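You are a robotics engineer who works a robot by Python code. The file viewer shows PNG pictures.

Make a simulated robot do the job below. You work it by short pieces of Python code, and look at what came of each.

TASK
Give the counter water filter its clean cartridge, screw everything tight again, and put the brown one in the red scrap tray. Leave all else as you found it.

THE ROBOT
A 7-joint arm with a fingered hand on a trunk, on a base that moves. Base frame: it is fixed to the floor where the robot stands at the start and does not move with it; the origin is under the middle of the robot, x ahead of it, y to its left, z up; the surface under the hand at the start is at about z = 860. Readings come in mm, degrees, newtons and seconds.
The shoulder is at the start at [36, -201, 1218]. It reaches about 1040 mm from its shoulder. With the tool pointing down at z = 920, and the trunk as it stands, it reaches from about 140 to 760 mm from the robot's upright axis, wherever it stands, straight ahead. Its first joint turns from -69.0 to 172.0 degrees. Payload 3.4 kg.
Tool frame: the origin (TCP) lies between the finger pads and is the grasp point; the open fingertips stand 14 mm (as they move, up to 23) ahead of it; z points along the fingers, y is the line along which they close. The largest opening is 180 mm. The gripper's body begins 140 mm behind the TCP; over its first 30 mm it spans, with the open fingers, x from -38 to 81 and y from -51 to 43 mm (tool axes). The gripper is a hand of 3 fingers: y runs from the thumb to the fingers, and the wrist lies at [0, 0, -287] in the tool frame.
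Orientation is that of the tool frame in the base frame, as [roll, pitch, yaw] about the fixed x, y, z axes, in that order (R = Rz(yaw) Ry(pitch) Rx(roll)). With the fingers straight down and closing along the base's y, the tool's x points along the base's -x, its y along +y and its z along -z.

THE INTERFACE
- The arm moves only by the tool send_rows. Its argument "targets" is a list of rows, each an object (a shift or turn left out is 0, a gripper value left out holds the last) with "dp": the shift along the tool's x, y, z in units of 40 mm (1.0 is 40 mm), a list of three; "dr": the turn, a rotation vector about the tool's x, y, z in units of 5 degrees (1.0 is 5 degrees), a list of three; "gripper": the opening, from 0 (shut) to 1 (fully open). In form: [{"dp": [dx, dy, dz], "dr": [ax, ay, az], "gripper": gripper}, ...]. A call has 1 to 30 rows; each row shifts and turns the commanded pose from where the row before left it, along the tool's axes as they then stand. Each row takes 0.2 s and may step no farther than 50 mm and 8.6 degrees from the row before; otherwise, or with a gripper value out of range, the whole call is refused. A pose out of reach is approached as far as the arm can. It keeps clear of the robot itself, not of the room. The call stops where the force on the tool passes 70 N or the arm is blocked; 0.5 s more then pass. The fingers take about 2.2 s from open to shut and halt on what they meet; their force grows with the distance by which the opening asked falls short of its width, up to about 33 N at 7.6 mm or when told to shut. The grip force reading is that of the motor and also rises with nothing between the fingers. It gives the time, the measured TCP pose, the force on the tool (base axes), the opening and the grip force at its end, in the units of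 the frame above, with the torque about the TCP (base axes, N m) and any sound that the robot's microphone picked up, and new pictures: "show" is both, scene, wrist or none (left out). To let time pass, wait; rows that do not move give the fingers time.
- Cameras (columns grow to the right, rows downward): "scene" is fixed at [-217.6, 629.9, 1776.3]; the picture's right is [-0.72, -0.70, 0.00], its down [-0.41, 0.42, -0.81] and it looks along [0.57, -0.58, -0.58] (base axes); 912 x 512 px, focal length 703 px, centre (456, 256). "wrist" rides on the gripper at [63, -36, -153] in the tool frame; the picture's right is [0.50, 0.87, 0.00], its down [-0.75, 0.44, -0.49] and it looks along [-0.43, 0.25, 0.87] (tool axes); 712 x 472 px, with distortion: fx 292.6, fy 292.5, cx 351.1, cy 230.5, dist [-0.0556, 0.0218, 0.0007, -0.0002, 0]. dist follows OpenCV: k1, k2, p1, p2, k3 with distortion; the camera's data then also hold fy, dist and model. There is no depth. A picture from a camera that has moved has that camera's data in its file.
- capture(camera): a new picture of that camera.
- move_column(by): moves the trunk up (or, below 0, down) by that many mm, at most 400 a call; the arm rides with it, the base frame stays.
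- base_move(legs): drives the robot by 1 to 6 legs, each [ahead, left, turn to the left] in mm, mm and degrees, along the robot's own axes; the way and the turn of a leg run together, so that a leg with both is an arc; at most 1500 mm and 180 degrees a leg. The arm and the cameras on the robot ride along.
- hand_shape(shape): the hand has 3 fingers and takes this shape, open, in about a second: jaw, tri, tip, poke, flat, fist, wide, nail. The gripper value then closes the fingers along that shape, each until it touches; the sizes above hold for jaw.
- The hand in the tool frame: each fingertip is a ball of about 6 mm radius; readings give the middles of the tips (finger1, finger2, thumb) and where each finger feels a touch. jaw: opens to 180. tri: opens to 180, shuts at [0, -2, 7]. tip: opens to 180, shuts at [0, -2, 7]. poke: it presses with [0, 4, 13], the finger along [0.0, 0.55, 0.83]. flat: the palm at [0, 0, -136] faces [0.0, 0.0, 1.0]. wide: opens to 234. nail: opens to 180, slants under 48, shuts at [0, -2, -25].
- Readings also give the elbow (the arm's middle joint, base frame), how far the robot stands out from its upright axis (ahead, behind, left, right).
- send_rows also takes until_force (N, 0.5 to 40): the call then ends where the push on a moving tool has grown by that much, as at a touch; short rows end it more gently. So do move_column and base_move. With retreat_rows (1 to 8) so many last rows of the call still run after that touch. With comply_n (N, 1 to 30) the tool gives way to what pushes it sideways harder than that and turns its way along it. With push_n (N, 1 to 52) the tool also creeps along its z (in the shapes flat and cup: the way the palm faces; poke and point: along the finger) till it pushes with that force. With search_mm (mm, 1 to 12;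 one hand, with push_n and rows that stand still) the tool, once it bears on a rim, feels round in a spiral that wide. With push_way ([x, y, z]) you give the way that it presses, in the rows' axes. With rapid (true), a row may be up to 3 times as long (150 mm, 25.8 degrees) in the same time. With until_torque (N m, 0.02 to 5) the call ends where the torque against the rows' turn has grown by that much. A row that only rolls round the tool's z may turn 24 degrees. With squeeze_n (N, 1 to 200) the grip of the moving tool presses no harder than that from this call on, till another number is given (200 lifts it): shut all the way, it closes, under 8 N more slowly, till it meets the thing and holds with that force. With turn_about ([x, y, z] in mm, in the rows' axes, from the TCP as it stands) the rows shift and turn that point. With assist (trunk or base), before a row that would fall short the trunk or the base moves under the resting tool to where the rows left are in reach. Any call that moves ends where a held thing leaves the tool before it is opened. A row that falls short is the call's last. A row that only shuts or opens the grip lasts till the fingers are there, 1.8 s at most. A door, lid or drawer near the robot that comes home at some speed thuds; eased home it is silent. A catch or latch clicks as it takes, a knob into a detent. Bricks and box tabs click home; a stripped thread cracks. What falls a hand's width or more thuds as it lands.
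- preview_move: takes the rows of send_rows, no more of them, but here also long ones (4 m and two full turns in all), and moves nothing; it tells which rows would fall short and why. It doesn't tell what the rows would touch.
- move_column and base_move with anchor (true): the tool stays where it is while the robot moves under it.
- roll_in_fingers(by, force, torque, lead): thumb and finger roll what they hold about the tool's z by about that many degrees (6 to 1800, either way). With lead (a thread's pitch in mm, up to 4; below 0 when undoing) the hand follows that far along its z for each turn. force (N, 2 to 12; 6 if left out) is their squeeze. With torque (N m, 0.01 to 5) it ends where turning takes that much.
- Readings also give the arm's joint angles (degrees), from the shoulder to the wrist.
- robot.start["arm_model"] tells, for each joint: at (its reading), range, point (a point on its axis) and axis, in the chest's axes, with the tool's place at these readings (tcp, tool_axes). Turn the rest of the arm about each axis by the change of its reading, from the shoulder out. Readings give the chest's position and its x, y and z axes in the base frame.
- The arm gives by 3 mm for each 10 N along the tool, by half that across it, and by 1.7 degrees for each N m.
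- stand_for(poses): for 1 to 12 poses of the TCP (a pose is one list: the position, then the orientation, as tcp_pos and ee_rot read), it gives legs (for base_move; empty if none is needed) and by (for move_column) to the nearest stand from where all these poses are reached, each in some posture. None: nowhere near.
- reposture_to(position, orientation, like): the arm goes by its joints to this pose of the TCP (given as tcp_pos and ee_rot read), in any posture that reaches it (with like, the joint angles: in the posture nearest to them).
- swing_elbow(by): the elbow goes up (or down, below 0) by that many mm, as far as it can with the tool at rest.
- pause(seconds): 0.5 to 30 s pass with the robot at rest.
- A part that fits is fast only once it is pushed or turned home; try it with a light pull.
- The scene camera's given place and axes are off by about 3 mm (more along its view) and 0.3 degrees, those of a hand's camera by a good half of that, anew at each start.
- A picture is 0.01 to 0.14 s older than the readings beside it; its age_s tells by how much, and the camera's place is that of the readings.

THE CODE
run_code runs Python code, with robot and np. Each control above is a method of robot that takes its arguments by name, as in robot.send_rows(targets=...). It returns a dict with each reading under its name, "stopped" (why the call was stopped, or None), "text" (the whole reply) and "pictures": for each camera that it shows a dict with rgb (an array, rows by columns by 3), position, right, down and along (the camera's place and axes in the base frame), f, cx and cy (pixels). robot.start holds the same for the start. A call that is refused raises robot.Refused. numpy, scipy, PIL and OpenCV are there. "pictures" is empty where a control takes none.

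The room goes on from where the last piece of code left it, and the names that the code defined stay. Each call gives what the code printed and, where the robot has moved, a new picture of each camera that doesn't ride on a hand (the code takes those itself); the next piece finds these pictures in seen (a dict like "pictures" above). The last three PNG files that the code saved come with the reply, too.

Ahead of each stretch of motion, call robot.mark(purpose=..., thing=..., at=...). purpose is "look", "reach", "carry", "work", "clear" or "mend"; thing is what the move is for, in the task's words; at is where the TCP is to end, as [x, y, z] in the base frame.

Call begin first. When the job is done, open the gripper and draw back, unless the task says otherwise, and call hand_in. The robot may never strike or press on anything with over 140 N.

Request:
begin()

```text
The code runs in /workdir/runs/start0.
clock: 0.0
tcp_pos: [439.1, -60.2, 1251.8]
ee_rot: [179.9, -0.1, -180.0]
contact_force: [-0.3, 1.0, -0.2]
moment: [-0.03, 0.01, 0.0]
opening: 179.8
gripper_force: 0.0
shape: jaw
fingertips: [[83.1, 47.8, 7.5], [-83.3, 48.5, 7.2], [0.0, -95.9, 6.9]]
joint angles: [119.0, 29.3, -76.9, 88.5, -65.9, 115.1, 157.3]
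elbow: [346.8, -360.8, 1380.1]
trunk travel left (down, up): [-325.0, 217.0]
robot x, y, heading: [2.0, -0.7, 0.1]
stands out: [553.0, 256.0, 238.0, 445.0]
chest position: [20.4, -3.5, 1218.9]
chest axes: [[0.9985, 0.0002, -0.0554], [0.0, 1.0, 0.0033], [0.0554, -0.0033, 0.9985]]
at 0 s; pictures: scene
```

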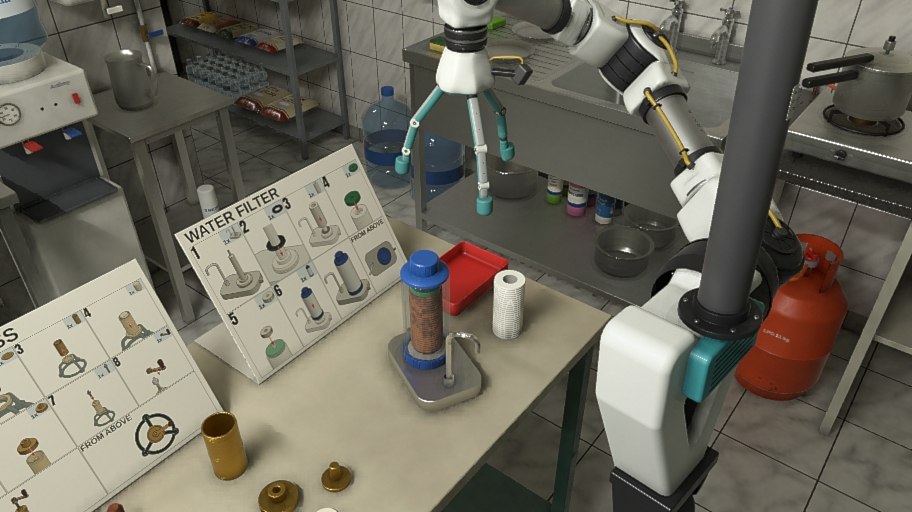

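```python
from PIL import Image
import numpy as np, json
print({k:(v if k not in('pictures','text') else None) for k,v in robot.start.items()})
s=robot.capture(camera='scene'); w=robot.capture(camera='wrist')
print(s.keys())
sp=s['pictures']['scene']; wp=w['pictures']['wrist']
print({k:v for k,v in wp.items() if k!='rgb'})
print({k:v for k,v in sp.items() if k!='rgb'})
def crop(p,box,k,name):
    im=Image.fromarray(np.asarray(p['rgb']).astype(np.uint8)).crop(box)
    im=im.resize((int(im.width*k),int(im.height*k)),Image.LANCZOS); im.save(name)
crop(sp,(165,135,420,395),4,'a.png')
crop(sp,(370,225,550,425),5,'b.png')
crop(wp,(0,0,712,472),2,'c.png')
```

```text
{'stopped': None, 'text': None, 'clock': 0.0, 'tcp_pos': [439.1, -60.2, 1251.8], 'ee_rot': [179.9, -0.1, -180.0], 'contact_force': [-0.3, 1.0, -0.2], 'moment': [-0.03, 0.01, 0.0], 'opening': 179.8, 'gripper_force': 0.0, 'shape': 'jaw', 'fingertips': [[83.1, 47.8, 7.5], [-83.3, 48.5, 7.2], [0.0, -95.9, 6.9]], 'joint angles': [119.0, 29.3, -76.9, 88.5, -65.9, 115.1, 157.3], 'elbow': [346.8, -360.8, 1380.1], 'trunk travel left (down, up)': [-325.0, 217.0], 'robot x, y, heading': [2.0, -0.7, 0.1], 'stands out': [553.0, 256.0, 238.0, 445.0], 'chest position': [20.4, -3.5, 1218.9], 'chest axes': [[0.9985, 0.0002, -0.0554], [0.0, 1.0, 0.0033], [0.0554, -0.0033, 0.9985]], 'pictures': None, 'arm_model': {'at': [119.03, 29.29, -76.89, 88.5, -65.9, 115.14, 157.27], 'range': [[-66.0, 170.0], [-23.0, 147.0], [-147.0, 147.0], [2.0, 144.0], [-164.0, 164.0], [-115.0, 115.0], [-172.0, 172.0]], 'point': [[16.0, -122.0, 0.8], [16.0, -196.9, 1.1], [103.9, -253.3, 50.4], [318.7, -357.4, 179.3], [379.8, -278.5, 242.5], [397.3, -50.6, 344.9], [400.4, -50.9, 290.0]], 'axis': [[-0.0002, -1.0, 0.0033], [0.4881, -0.003, -0.8728], [0.7612, -0.4879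, 0.4273], [-0.5723, -0.1952, 0.7965], [0.3251, 0.8377, 0.4388], [-0.9209, 0.3859, -0.0544], [0.0564, -0.006, -0.9984]], 'slides': [False, False, False, False, False, False, False], 'tcp': [413.5, -52.3, 58.1], 'tool_axes': [[-0.9984, -0.0005, -0.0564], [-0.0001, 1.0, -0.006], [0.0564, -0.006, -0.9984]]}}
dict_keys(['stopped', 'text', 'taken', 'pictures'])
{'position': array([ 376.8,  -96.3, 1402.7]), 'right': array([-0.5013,  0.8653,  0.0021]), 'down': array([0.7545, 0.436 , 0.4906]), 'along': array([ 0.4235,  0.2474, -0.8714]), 'f': 292.6, 'cx': 351.1, 'cy': 230.5, 'fy': 292.5, 'dist': array([-0.0556,  0.0218,  0.0007, -0.0002,  0.    ]), 'model': 'radial', 'age_s': 0.113}
{'position': array([-217.6,  629.9, 1776.3]), 'right': array([-0.7161, -0.698 ,  0.    ]), 'down': array([-0.4067,  0.4173, -0.8127]), 'along': array([ 0.5672, -0.582 , -0.5828]), 'f': 703.4, 'cx': 456.0, 'cy': 256.0, 'age_s': 0.101}
at 0 s; pictures: a.png, b.png, c.png
```

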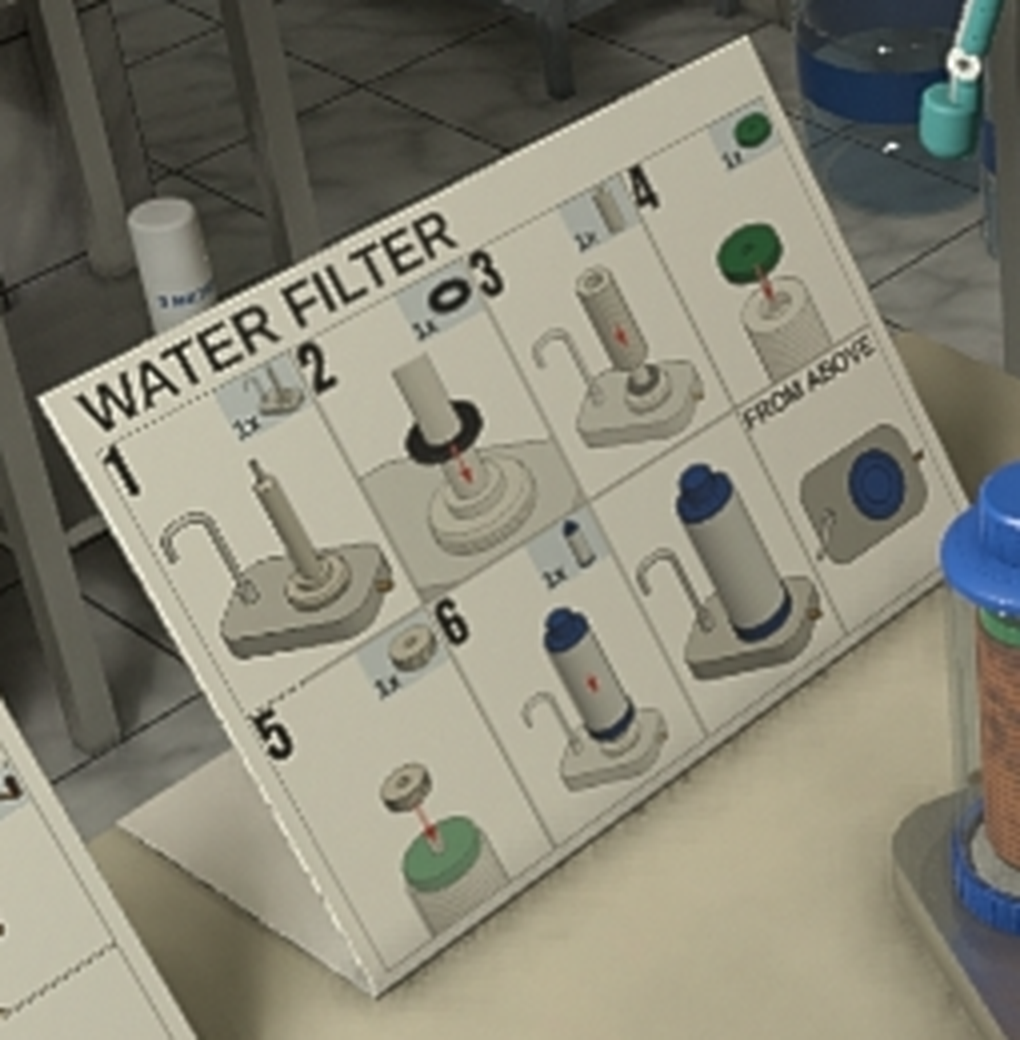

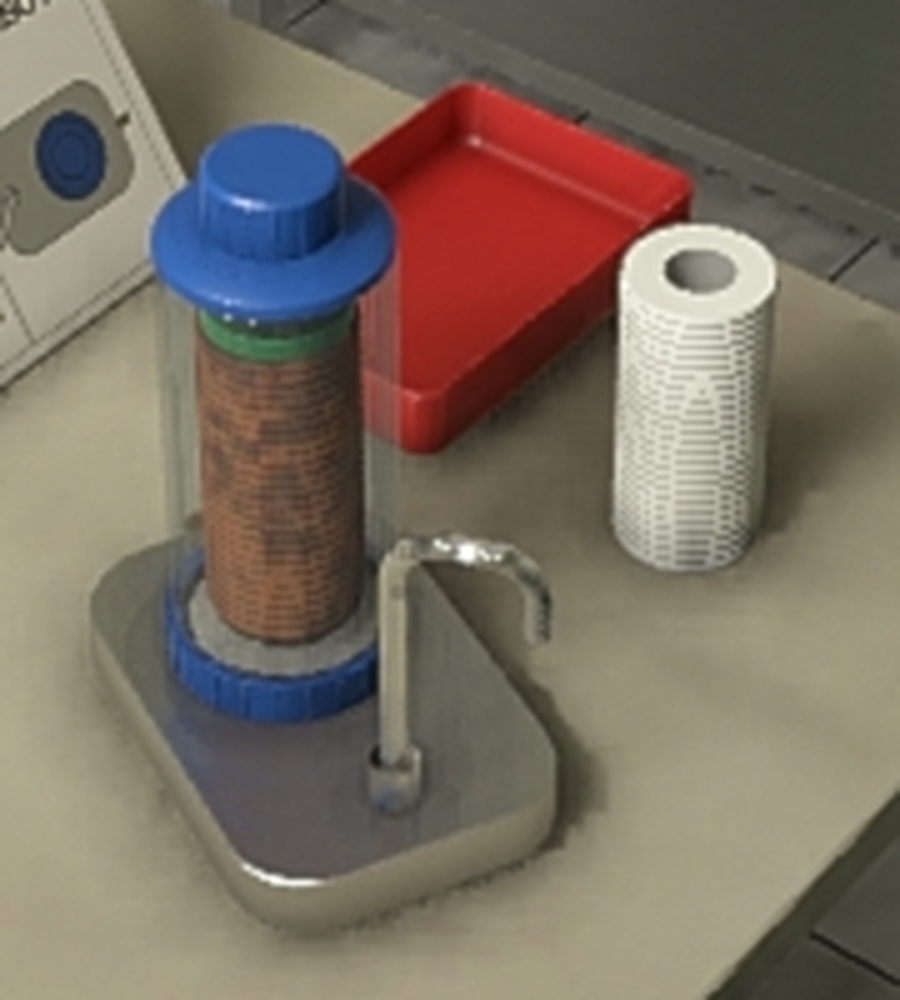

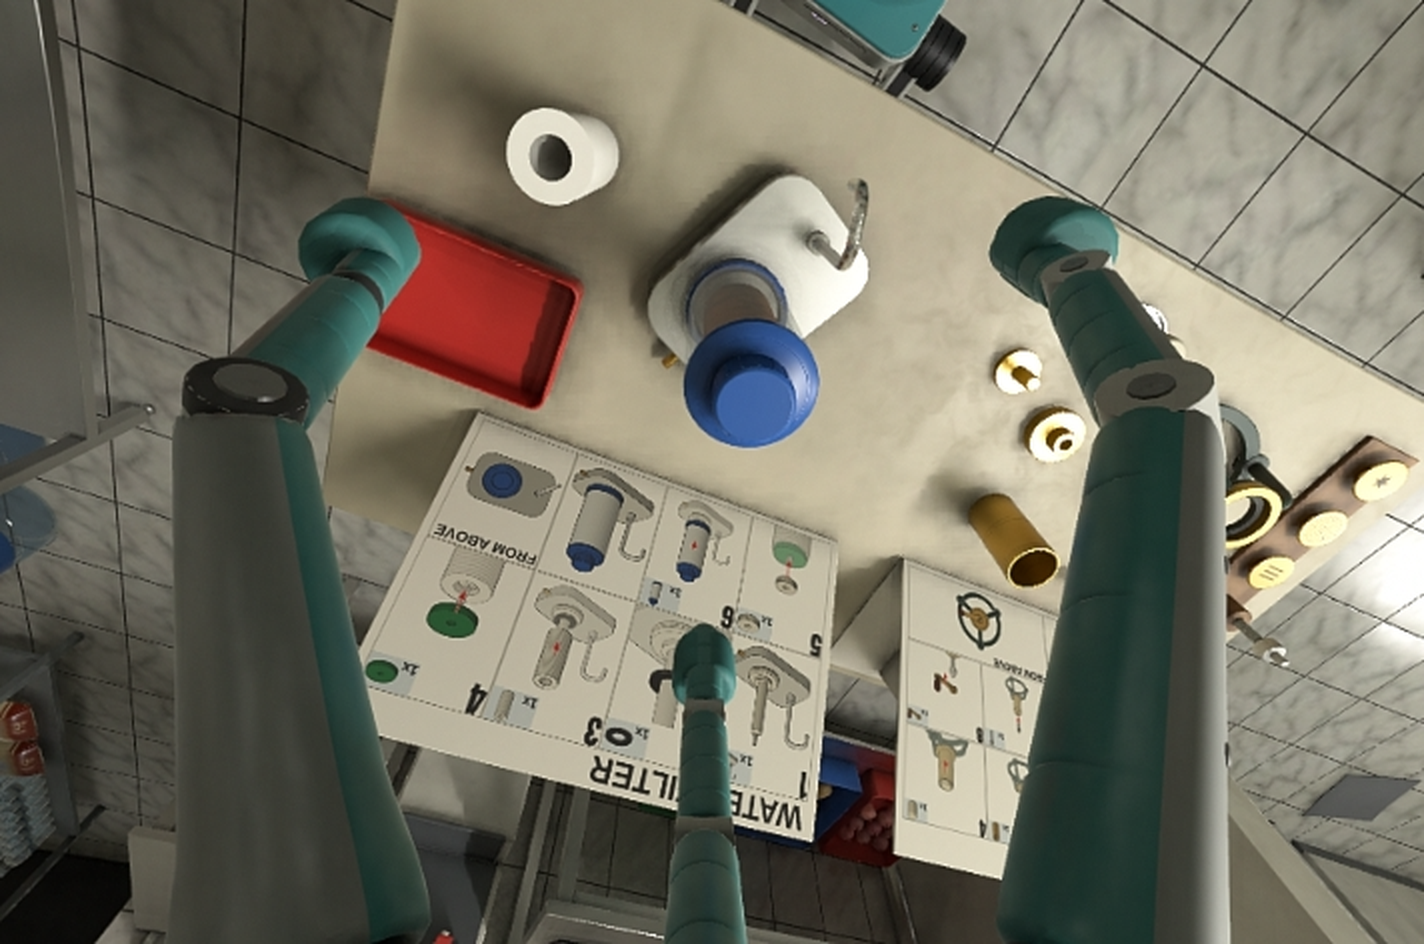

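```python
import cv2
def cap(cam,n=6):
    ims=[];p=None
    for i in range(n):
        p=robot.capture(camera=cam)['pictures'][cam]; ims.append(np.asarray(p['rgb']).astype(float))
    p=dict(p); p['rgb']=np.clip(np.mean(ims,0),0,255).astype(np.uint8); return p
sp=cap('scene',8); wp=cap('wrist',8)
sp0,wp0=sp,wp
def crop(p,box,k,name,rot=0,grid=0):
    im=Image.fromarray(np.asarray(p['rgb']).astype(np.uint8)).crop(box)
    im=im.resize((int(im.width*k),int(im.height*k)),Image.BICUBIC)
    if grid:
        from PIL import ImageDraw
        d=ImageDraw.Draw(im)
        for x in range((box[0]//grid+1)*grid,box[2],grid):
            X=(x-box[0]+0.5)*k; d.line([(X,0),(X,8)],fill=(255,255,0)); d.text((X+2,8),str(x),fill=(255,255,0))
        for y in range((box[1]//grid+1)*grid,box[3],grid):
            Y=(y-box[1]+0.5)*k; d.line([(0,Y),(8,Y)],fill=(255,255,0)); d.text((10,Y-5),str(y),fill=(255,255,0))
    if rot: im=im.rotate(rot,expand=True)
    im.save(name)
crop(wp,(170,195,430,430),5,'a.png',180)
crop(sp,(380,235,500,420),6,'b.png',grid=10)
crop(wp,(230,40,450,240),5,'c.png',grid=10)
```

```text
at 0 s; pictures: a.png, b.png, c.png
```

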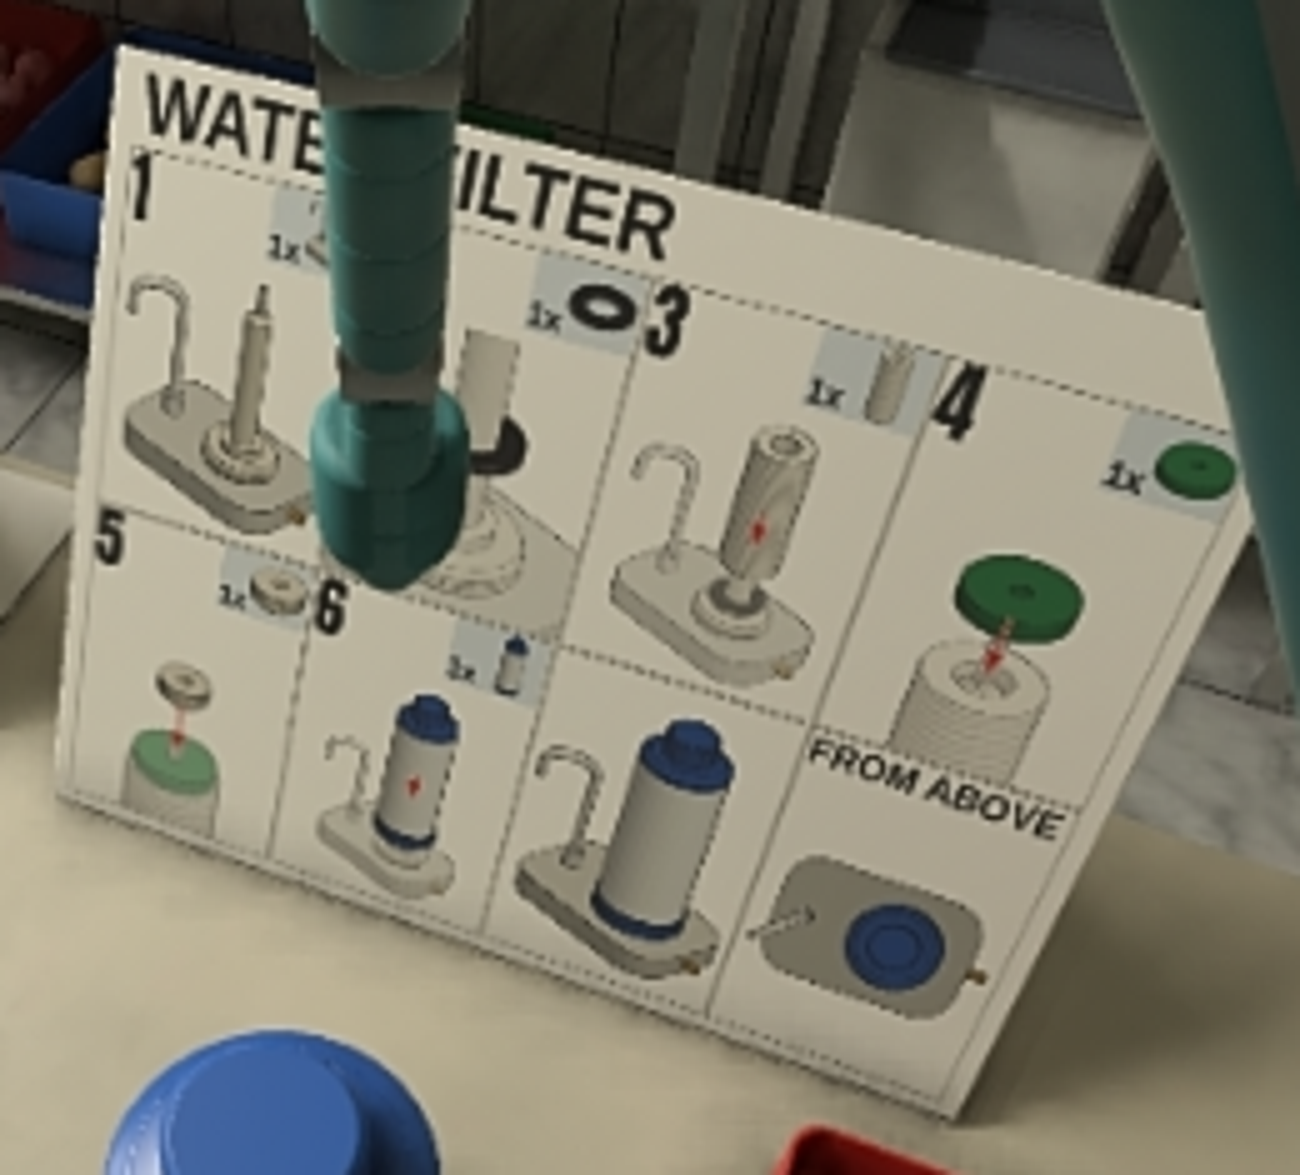

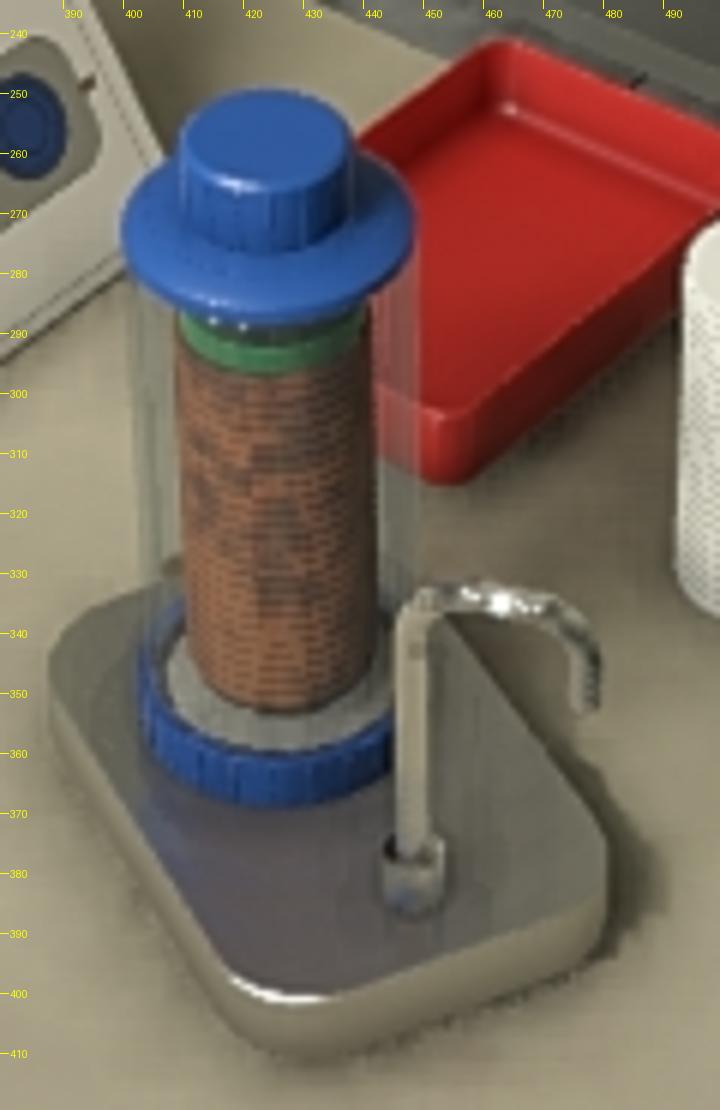

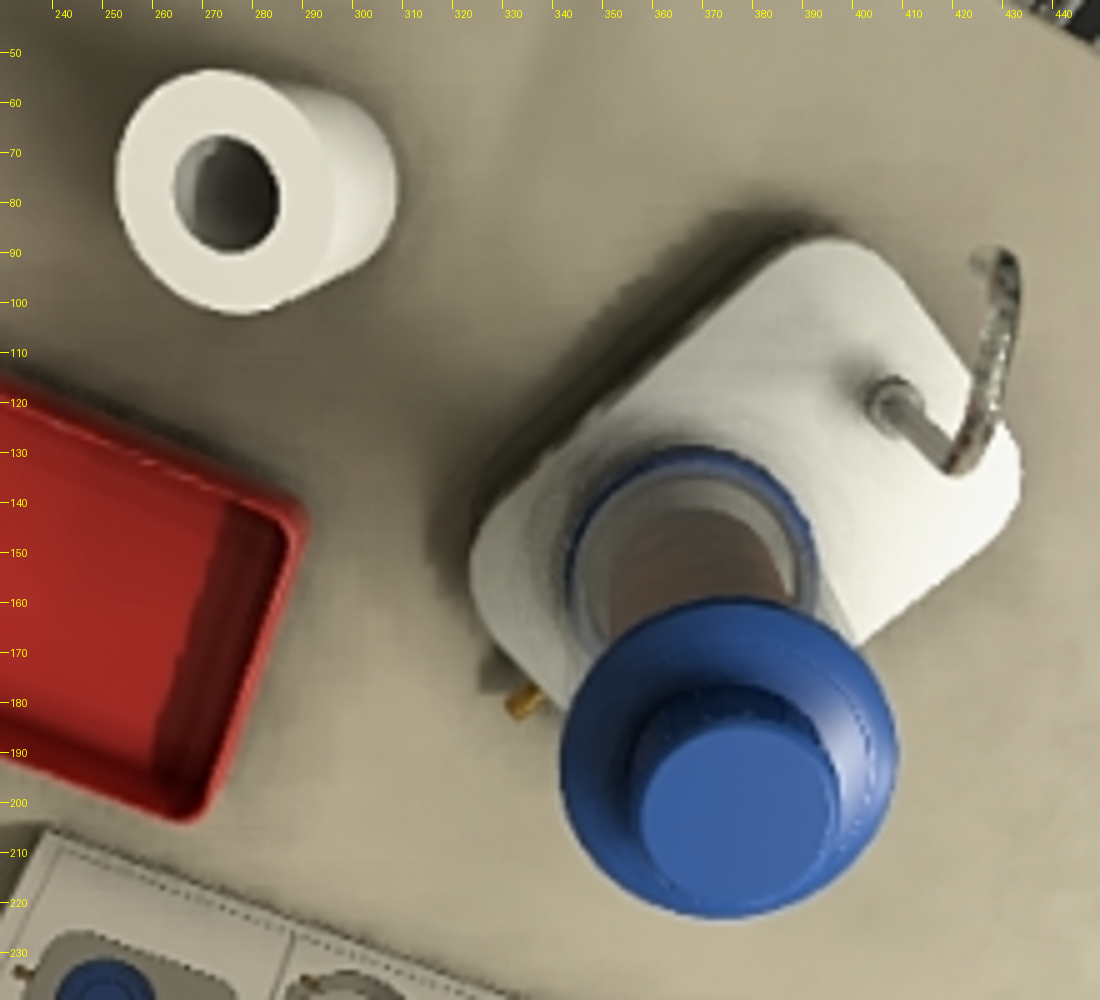

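```python
from scipy.spatial.transform import Rotation as Rot
from scipy.optimize import least_squares
def camR(p): return np.array([p['right'],p['down'],p['along']],float)
def Kd(p):
    K=np.array([[p['f'],0,p['cx']],[0,p.get('fy',p['f']),p['cy']],[0,0,1.]]); d=np.array(p.get('dist',np.zeros(5)),float); return K,d
def ray(p,u,v):
    K,d=Kd(p); x=cv2.undistortPoints(np.array([[[u,v]]],float),K,d)[0,0]
    r=camR(p).T@np.array([x[0],x[1],1]); return np.array(p['position'],float),r/np.linalg.norm(r)
def proj(p,P):
    P=np.atleast_2d(np.array(P,float)); K,d=Kd(p)
    Q=(P-np.array(p['position']))@camR(p).T
    return cv2.projectPoints(Q,np.zeros(3),np.zeros(3),K,d)[0][:,0]
def onz(p,u,v,z):
    o,r=ray(p,u,v); return o+r*(z-o[2])/r[2]
def tri(*obs):
    A=np.zeros((3,3));b=np.zeros(3);L=[]
    for p,u,v in obs:
        o,r=ray(p,u,v);M=np.eye(3)-np.outer(r,r);A+=M;b+=M@o;L.append((o,M))
    X=np.linalg.solve(A,b); return X,[round(float(np.linalg.norm(M@(X-o))),2) for o,M in L]
np.set_printoptions(precision=1,suppress=True)
def s_(x,y,box,k): return (box[0]+x/k-0.5, box[1]+y/k-0.5)
bs=(380,235);bw=(230,40)
print('knob top',tri((sp,*s_(266,137,bs,6)),(wp,*s_(739,816,bw,5))))
print('clean top',tri((sp,370+699/5-.5,225+270/5-.5),(wp,*s_(226,193,bw,5))))
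print('spout base',tri((sp,*s_(414,850,bs,6)),(wp,*s_(897,408,bw,5))))
print('spout tip',tri((sp,*s_(585,710,bs,6)),(wp,*s_(982,260,bw,5))))
print('tray corner',tri((sp,*s_(447,412,bs,6)),(wp,*s_(304,512,bw,5))))
for u,v in [(460,240),(508,262),(454,304)]: print(onz(sp,u,v,885))
for u,v in [(611,317),(428,512),(440,240),(150,400),(259,384),(408,272)]: print('table',onz(sp,u,v,860))
crop(sp,(480,255,540,350),10,'b.png',grid=10)
```

```text
knob top (array([ 476. ,   -4.2, 1101.7]), [1.51, 1.51])
clean top (array([ 433. , -176.2,  985.6]), [1.77, 1.77])
spout base (array([393.7,  23.1, 905.2]), [1.41, 1.41])
spout tip (array([347.9,   3.1, 976.6]), [1.94, 1.94])
tray corner (array([ 524.4, -128.2,  901.9]), [1.67, 1.67])
[ 686.4 -310.6  885. ]
[ 554.4 -322.3  885. ]
[ 538.6 -140.3  885. ]
table [ 307.2 -351.4  860. ]
table [249.3 210.3 860. ]
table [ 744.9 -304.8  860. ]
table [755.3 393.9 860. ]
table [652.4 240.4 860. ]
table [ 707.1 -170.   860. ]
at 0 s; pictures: b.png
```

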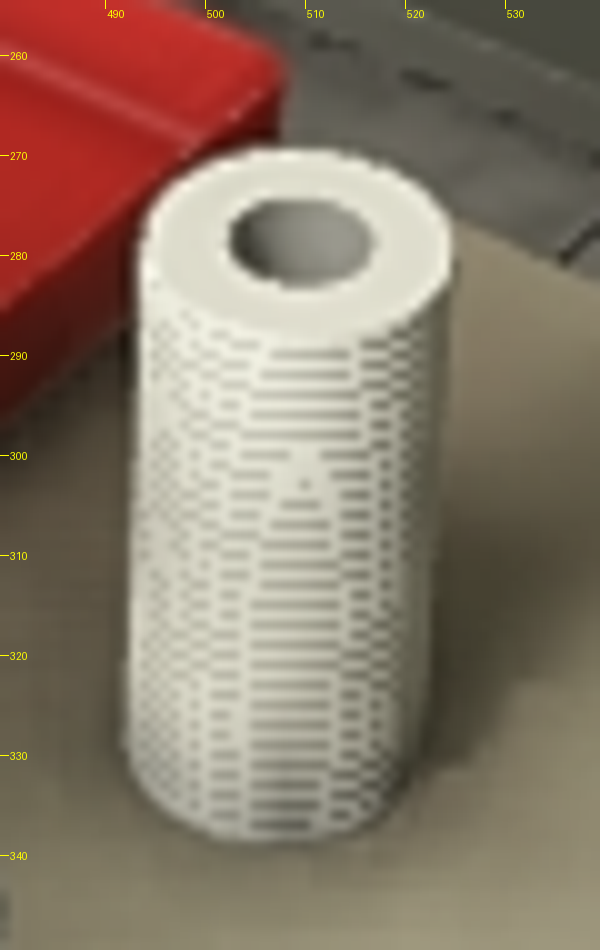

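```python
from PIL import ImageDraw
def circ(c,r,n=90,ax=None):
    t=np.linspace(0,2*np.pi,n)
    return np.array(c,float)+r*np.stack([np.cos(t),np.sin(t),0*t],1)
def over(p,box,k,name,circs=(),pts=(),grid=10,lines=()):
    crop(p,box,k,name,grid=grid); im=Image.open(name); d=ImageDraw.Draw(im)
    cols=[(255,0,0),(0,255,0),(255,255,0),(0,255,255),(255,0,255),(255,128,0)]
    for i,(c,r) in enumerate(circs):
        uv=(proj(p,circ(c,r))-np.array(box[:2])+0.5)*k
        for a in uv: d.ellipse([a[0]-1,a[1]-1,a[0]+1,a[1]+1],fill=cols[i%6])
    for i,P in enumerate(pts):
        a=(proj(p,P)[0]-np.array(box[:2])+0.5)*k
        d.line([a[0]-6,a[1],a[0]+6,a[1]],fill=cols[i%6]); d.line([a[0],a[1]-6,a[0],a[1]+6],fill=cols[i%6])
    im.save(name)
def fitc(obs,x0,fix={}):
    # obs: list of (p, uv list); x=(cx,cy,cz,r)
    idx=[i for i in range(4) if i not in fix]
    def full(x):
        y=np.array(x0,float)
        y[idx]=x
        for i,v in fix.items(): y[i]=v
        return y
    def res(x):
        y=full(x);out=[]
        for p,uv in obs:
            for u,v in uv:
                P=onz(p,u,v,y[2]); out.append(np.hypot(*(P[:2]-y[:2]))-y[3])
        return out
    r=least_squares(res,np.array(x0,float)[idx]); return full(r.x),np.round(np.std(r.fun),2)
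def S(L,box,k): return [s_(x,y,box,k) for x,y in L]
knob_s=S([(180,137),(266,89),(352,137),(266,186),(205,103),(328,171)],bs,6)
knob_w=S([(640,816),(739,727),(838,816),(735,905),(668,752),(808,880)],bw,5)
print('knob',fitc([(sp,knob_s),(wp,knob_w)],[476,-4,1101,24]))
print('knob w',fitc([(wp,knob_w)],[476,-4,1101,24],{2:1101}),fitc([(sp,knob_s)],[476,-4,1101,24],{2:1101}))
lid_s=S([(121,226),(416,226),(266,322),(160,163),(376,163),(160,290),(376,290)],bs,6)
lid_w=S([(559,760),(728,596),(899,757),(725,919),(610,645),(848,875)],bw,5)
print('lid',fitc([(sp,lid_s),(wp,lid_w)],[476,-4,1070,24]))
cl_s=S([(141,243),(298,149),(453,243),(298,338)],(480,255),10)
cl_w=S([(116,185),(215,70),(333,200),(240,315)],bw,5)
print('clean',fitc([(sp,cl_s),(wp,cl_w)],[433,-176,985,24]))
h_s=S([(229,243),(300,198),(373,243),(300,288)],(480,255),10)
h_w=S([(174,190),(222,135),(279,197),(232,254)],bw,5)
print('hole',fitc([(sp,h_s),(wp,h_w)],[433,-176,985,14]))
C=[((476,-4,1101),24),((476,-4,1070),41),((476,-4,905),42),((476,-4,885),42),((433,-176,985),30),((433,-176,860),30),((476,-4,1040),28)]
over(sp,(380,235,540,420),6,'a.png',C)
over(wp,(230,40,450,240),5,'b.png',C)
```

```text
knob (array([ 475.8,   -3.3, 1101.3,   22.8]), np.float64(1.48))
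knob w (array([ 478.2,   -2.8, 1101. ,   22.3]), np.float64(0.36)) (array([ 475. ,   -5. , 1101. ,   23.3]), np.float64(0.4))
lid (array([ 475.4,   -3.4, 1071.6,   41.9]), np.float64(1.49))
clean (array([ 433.8, -176.4,  984.8,   28.5]), np.float64(1.5))
hole (array([ 433.1, -176.2,  985.2,   13.7]), np.float64(1.67))
at 0 s; pictures: a.png, b.png
```

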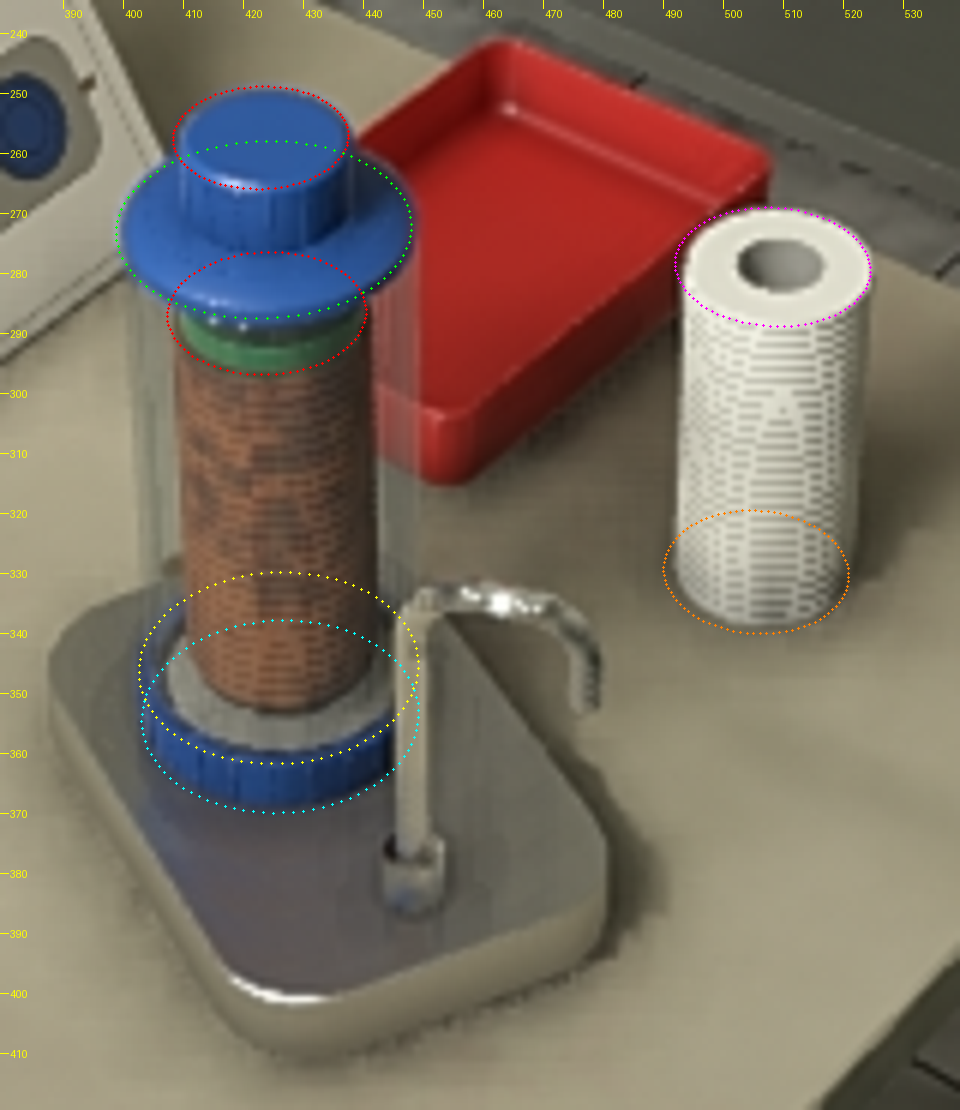

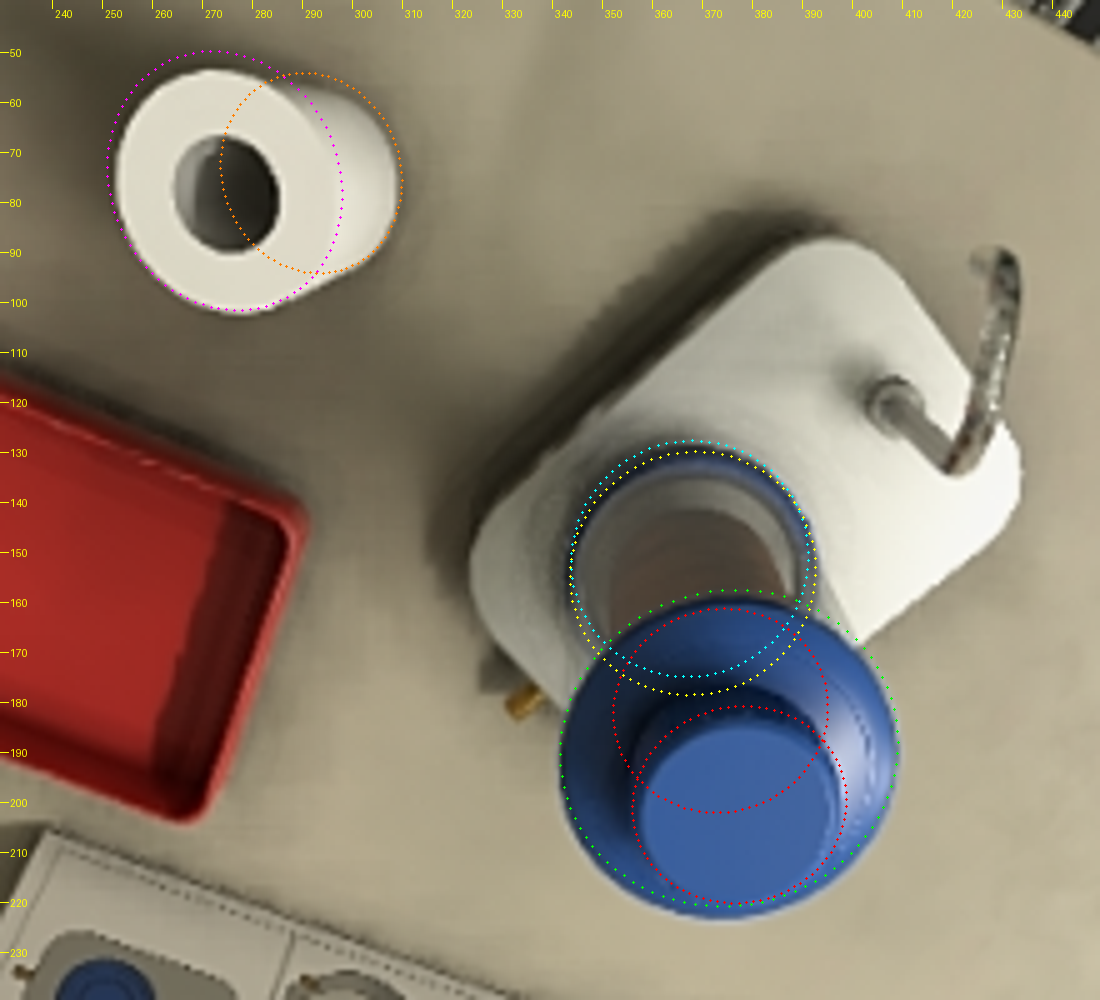

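```python
def rect(p,z,xr,yr,k,name):
    xs=np.arange(xr[1],xr[0],-1/k); ys=np.arange(yr[1],yr[0],-1/k)
    X,Y=np.meshgrid(xs,ys,indexing='ij')
    P=np.stack([X,Y,0*X+z],-1).reshape(-1,3)
    uv=proj(p,P).reshape(len(xs),len(ys),2).astype(np.float32)
    im=Image.fromarray(cv2.remap(p['rgb'],uv[...,0],uv[...,1],cv2.INTER_CUBIC)); d=ImageDraw.Draw(im)
    st=50 if xr[1]-xr[0]>200 else 10
    for x in range(int(np.ceil(xr[0]/st))*st,int(xr[1]),st):
        d.line([(0,(xr[1]-x)*k),(10,(xr[1]-x)*k)],fill=(255,255,0)); d.text((12,(xr[1]-x)*k-5),str(x),fill=(255,255,0))
    for y in range(int(np.ceil(yr[0]/st))*st,int(yr[1]),st):
        d.line([((yr[1]-y)*k,0),((yr[1]-y)*k,10)],fill=(255,255,0)); d.text(((yr[1]-y)*k-8,12),str(y),fill=(255,255,0))
    im.save(name)
rect(wp,860,(200,800),(-400,400),1.4,'a.png')
rect(sp,860,(200,800),(-400,400),1.4,'b.png')
print('sign top',tri((sp,353,144),(wp,170+(1300-1290)/5,430-330/5)),tri((sp,175,235),(wp,170+(1300-120)/5,430-45/5)))
def Rof(rpy): return Rot.from_euler('xyz',rpy,degrees=True)
def Rdown(yaw): return Rot.from_euler('xyz',[180,0,yaw],degrees=True)
r=robot.preview_move(targets=[{'dp':[-37/40,56/40,160/40]}])
print(r['text'])
r=robot.preview_move(targets=[{'dp':[-37/40,56/40,160/40]},{'dr':[0,0,-30]},{'dr':[0,0,-30]},{'dp':[0,0,-200/40]}])
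print(r['text'])
print(robot.stand_for(poses=[[476,-4,1300,180,0,180],[476,-4,1090,180,0,180],[380,-100,865,180,0,180],[600,-230,980,180,0,180]]))
```

```text
sign top (array([ 812.1, -132.9, 1144.4]), [1.44, 1.44]) (array([ 796.4,  260.5, 1124.4]), [2.11, 2.11])
every row is in reach
fingertips at the last pose, as now bent (base frame): [[392.0, 45.0, 1085.0], [558.0, 45.0, 1085.0], [475.0, -99.0, 1085.0]]
every row is in reach
fingertips at the last pose, as now bent (base frame): [[475.0, 93.0, 1285.0], [558.0, -51.0, 1285.0], [392.0, -51.0, 1285.0]]
{'stopped': None, 'text': 'legs: []\nby: 0.0', 'legs': [], 'by': 0.0, 'pictures': {}}
at 0 s; pictures: scene, a.png, b.png
```

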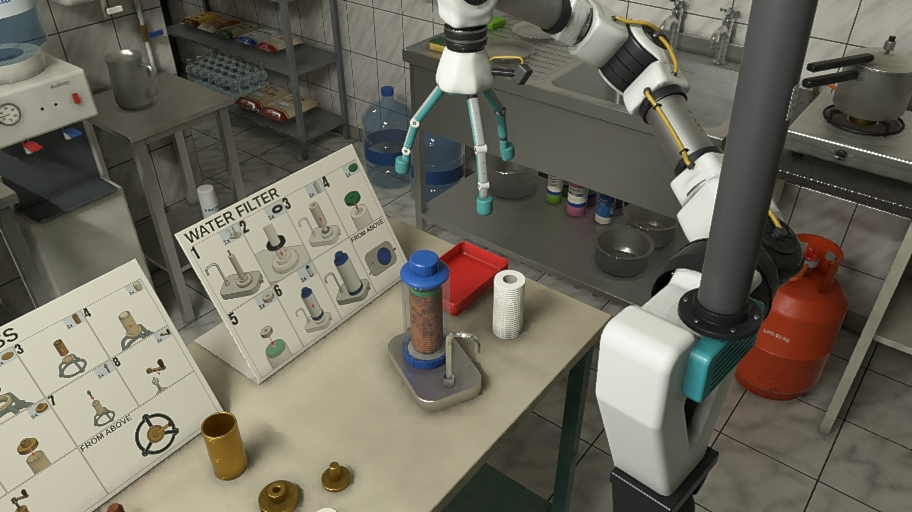

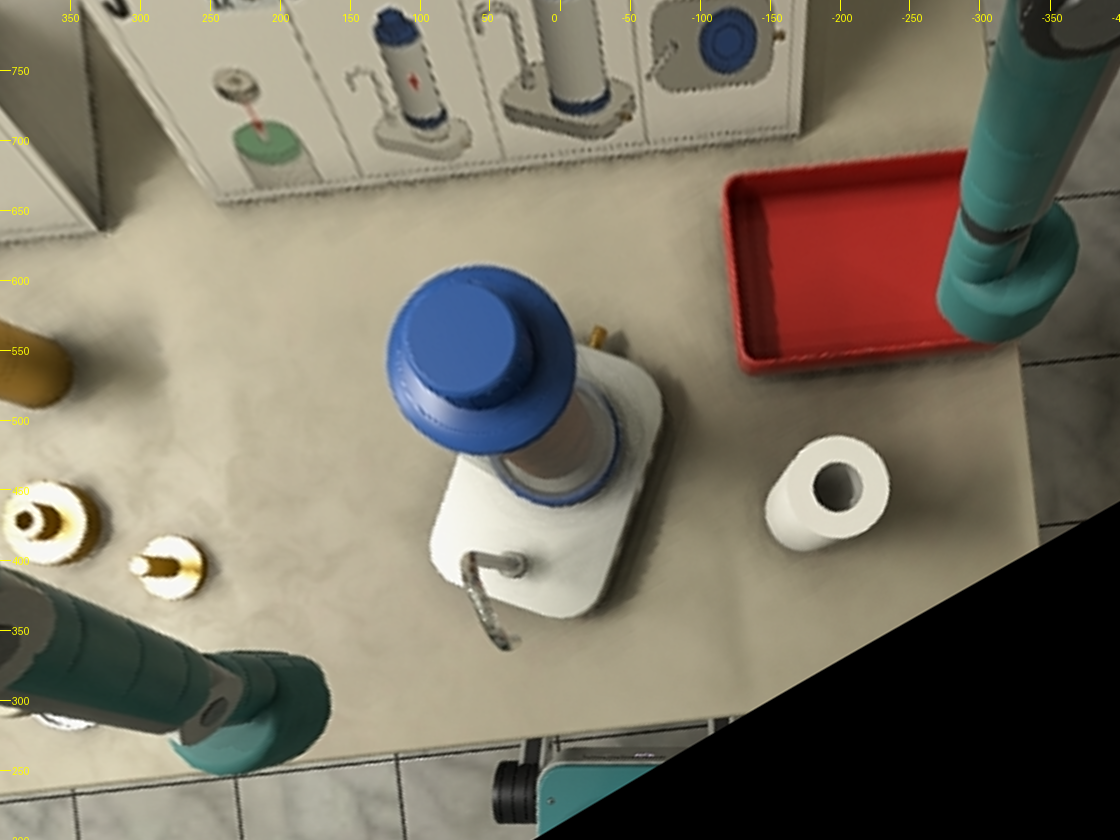

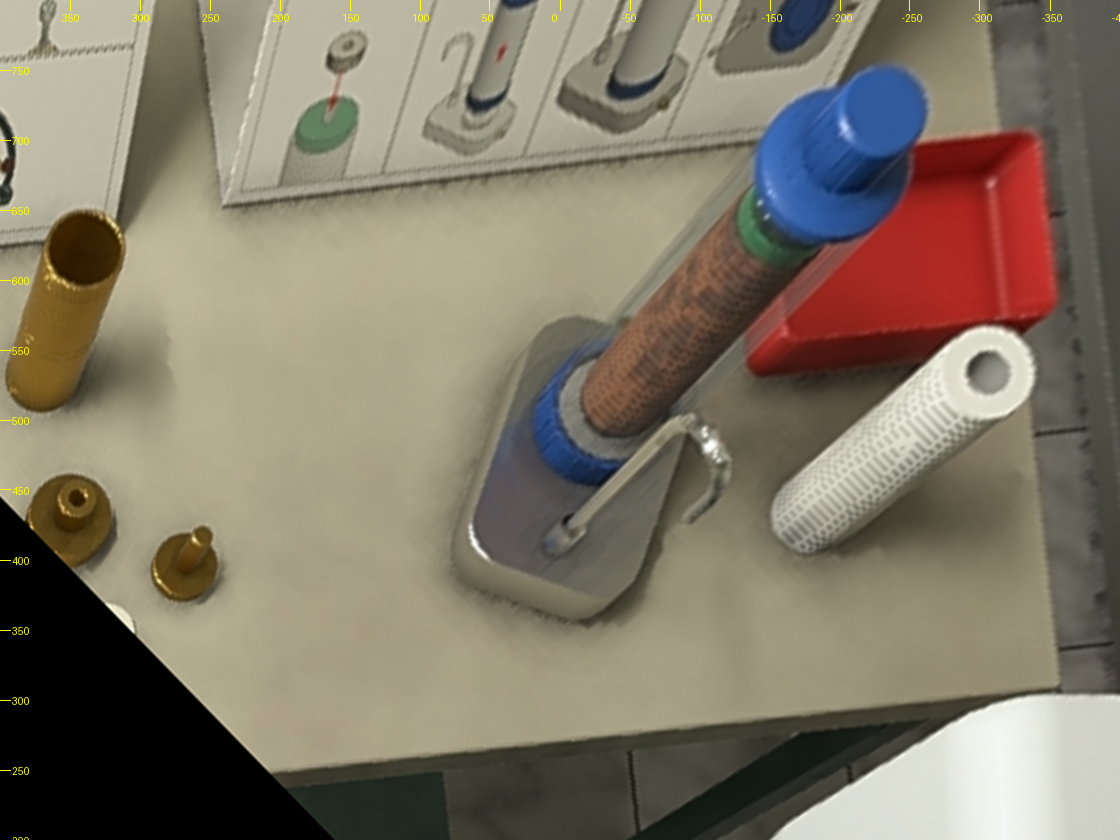

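```python
last=dict(robot.start)
def rep(r,full=False):
    global last
    last=r
    if full: print(r['text'])
    else:
        print('stop:',r['stopped'],'| tcp',r['tcp_pos'],r['ee_rot'],'| F',r['contact_force'],'M',r['moment'],'| open',r['opening'],'gf',r['gripper_force'],'| q',r['joint angles'])
        for l in r['text'].split('\n'):
            if not l.startswith(('clock','tcp_pos','ee_rot','contact_force','moment','opening','gripper_force','shape','joint angles','elbow','trunk','robot x','stands','chest')): print('   ',l)
    return r
def cur(): return np.array(last['tcp_pos'],float),Rof(last['ee_rot'])
def rows_from(poses,start=None):
    p0,R0=start or cur(); out=[]
    for p,R,g in poses:
        row={'dp':(R0.inv().apply(np.array(p)-p0)/40).tolist(),'dr':((R0.inv()*R).as_rotvec(degrees=True)/5).tolist()}
        if g is not None: row['gripper']=float(np.clip(g/180,0,1))
        out.append(row); p0,R0=np.array(p,float),R
    return out
def path(wps,dyaw=0,g=None,step=32,rstep=7.5,blend=25,yspan=(0,1),gspan=(0,1),nmin=1,start=None,g0=None):
    """smooth way through waypoints, tool ends straight down, turned by dyaw; g = final opening in mm"""
    p0,R0=start or cur(); P=[p0]+[np.array(w,float) for w in wps]
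    pts=[P[0]]
    for i in range(1,len(P)-1):
        a,b,c=P[i-1],P[i],P[i+1]; la,lc=np.linalg.norm(a-b),np.linalg.norm(c-b)
        d=min(blend,la*0.5,lc*0.5); A=b+(a-b)/la*d; Cc=b+(c-b)/lc*d
        for t in np.linspace(0,1,12): pts.append((1-t)**2*A+2*t*(1-t)*b+t*t*Cc)
    pts.append(P[-1]); pts=np.array(pts)
    s=np.r_[0,np.cumsum(np.linalg.norm(np.diff(pts,axis=0),axis=1))]; L=s[-1]
    yaw0=R0.as_euler('xyz',degrees=True)[2]
    for n in range(nmin,200):
        t=np.linspace(0,1,n+1); u=0.45*t+0.55*(3*t*t-2*t**3)
        yy=np.clip((u-yspan[0])/(yspan[1]-yspan[0]),0,1)*dyaw
        if np.diff(u).max()*L<=step and np.abs(np.diff(yy)).max()<=rstep: break
    if g0 is None: g0=last['opening']
    poses=[]
    for i in range(1,n+1):
        p=np.array([np.interp(u[i]*L,s,pts[:,k]) for k in range(3)])
        gg=None if g is None else g0+(g-g0)*np.clip((t[i]-gspan[0])/(gspan[1]-gspan[0]),0,1)
        poses.append((p,Rdown(yaw0+yy[i]),gg))
    return rows_from(poses,(p0,R0))
def send(rows,full=False,**kw):
    for i in range(0,len(rows),30):
        r=rep(robot.send_rows(targets=rows[i:i+30],**kw),full)
        if r['stopped']: break
    return r
robot.mark(purpose='reach',thing='filter housing',at=[477,-3,1098])
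r=send(path([(477,-3.5,1145)],g=80,nmin=7),True)
wp1=cap('wrist',4); sp1=cap('scene',4)
C=[((477,-3.5,1101),23),((477,-3.5,1071),42),((433,-176,985),28.5)]
over(wp1,(150,50,560,400),3,'a.png',C,grid=20)
crop(sp1,(350,130,520,330),5,'b.png',grid=10)
```

```text
clock: 2.9
tcp_pos: [475.9, -2.3, 1146.1]
ee_rot: [179.8, -0.2, -180.0]
contact_force: [-0.4, 0.2, 1.0]
moment: [-0.03, 0.04, -0.03]
opening: 79.6
gripper_force: 0.1
shape: jaw
fingertips: [[40.2, 22.9, 7.1], [-40.3, 23.2, 6.6], [0.2, -47.0, 7.3]]
joint angles: [122.2, 24.8, -97.7, 90.1, -63.7, 95.0, 154.6]
elbow: [360.1, -335.2, 1388.9]
joints allow a turn about the tool's z of: [20.0, -330.0]
trunk travel left (down, up): [-325.0, 217.0]
robot x, y, heading: [2.0, -0.7, 0.1]
stands out: [585.0, 256.0, 238.0, 411.0]
chest position: [19.7, -3.3, 1217.5]
chest axes: [[0.9984, 0.0002, -0.0562], [0.0, 1.0, 0.0029], [0.0562, -0.0029, 0.9984]]
at 3 s; pictures: scene, a.png, b.png
```

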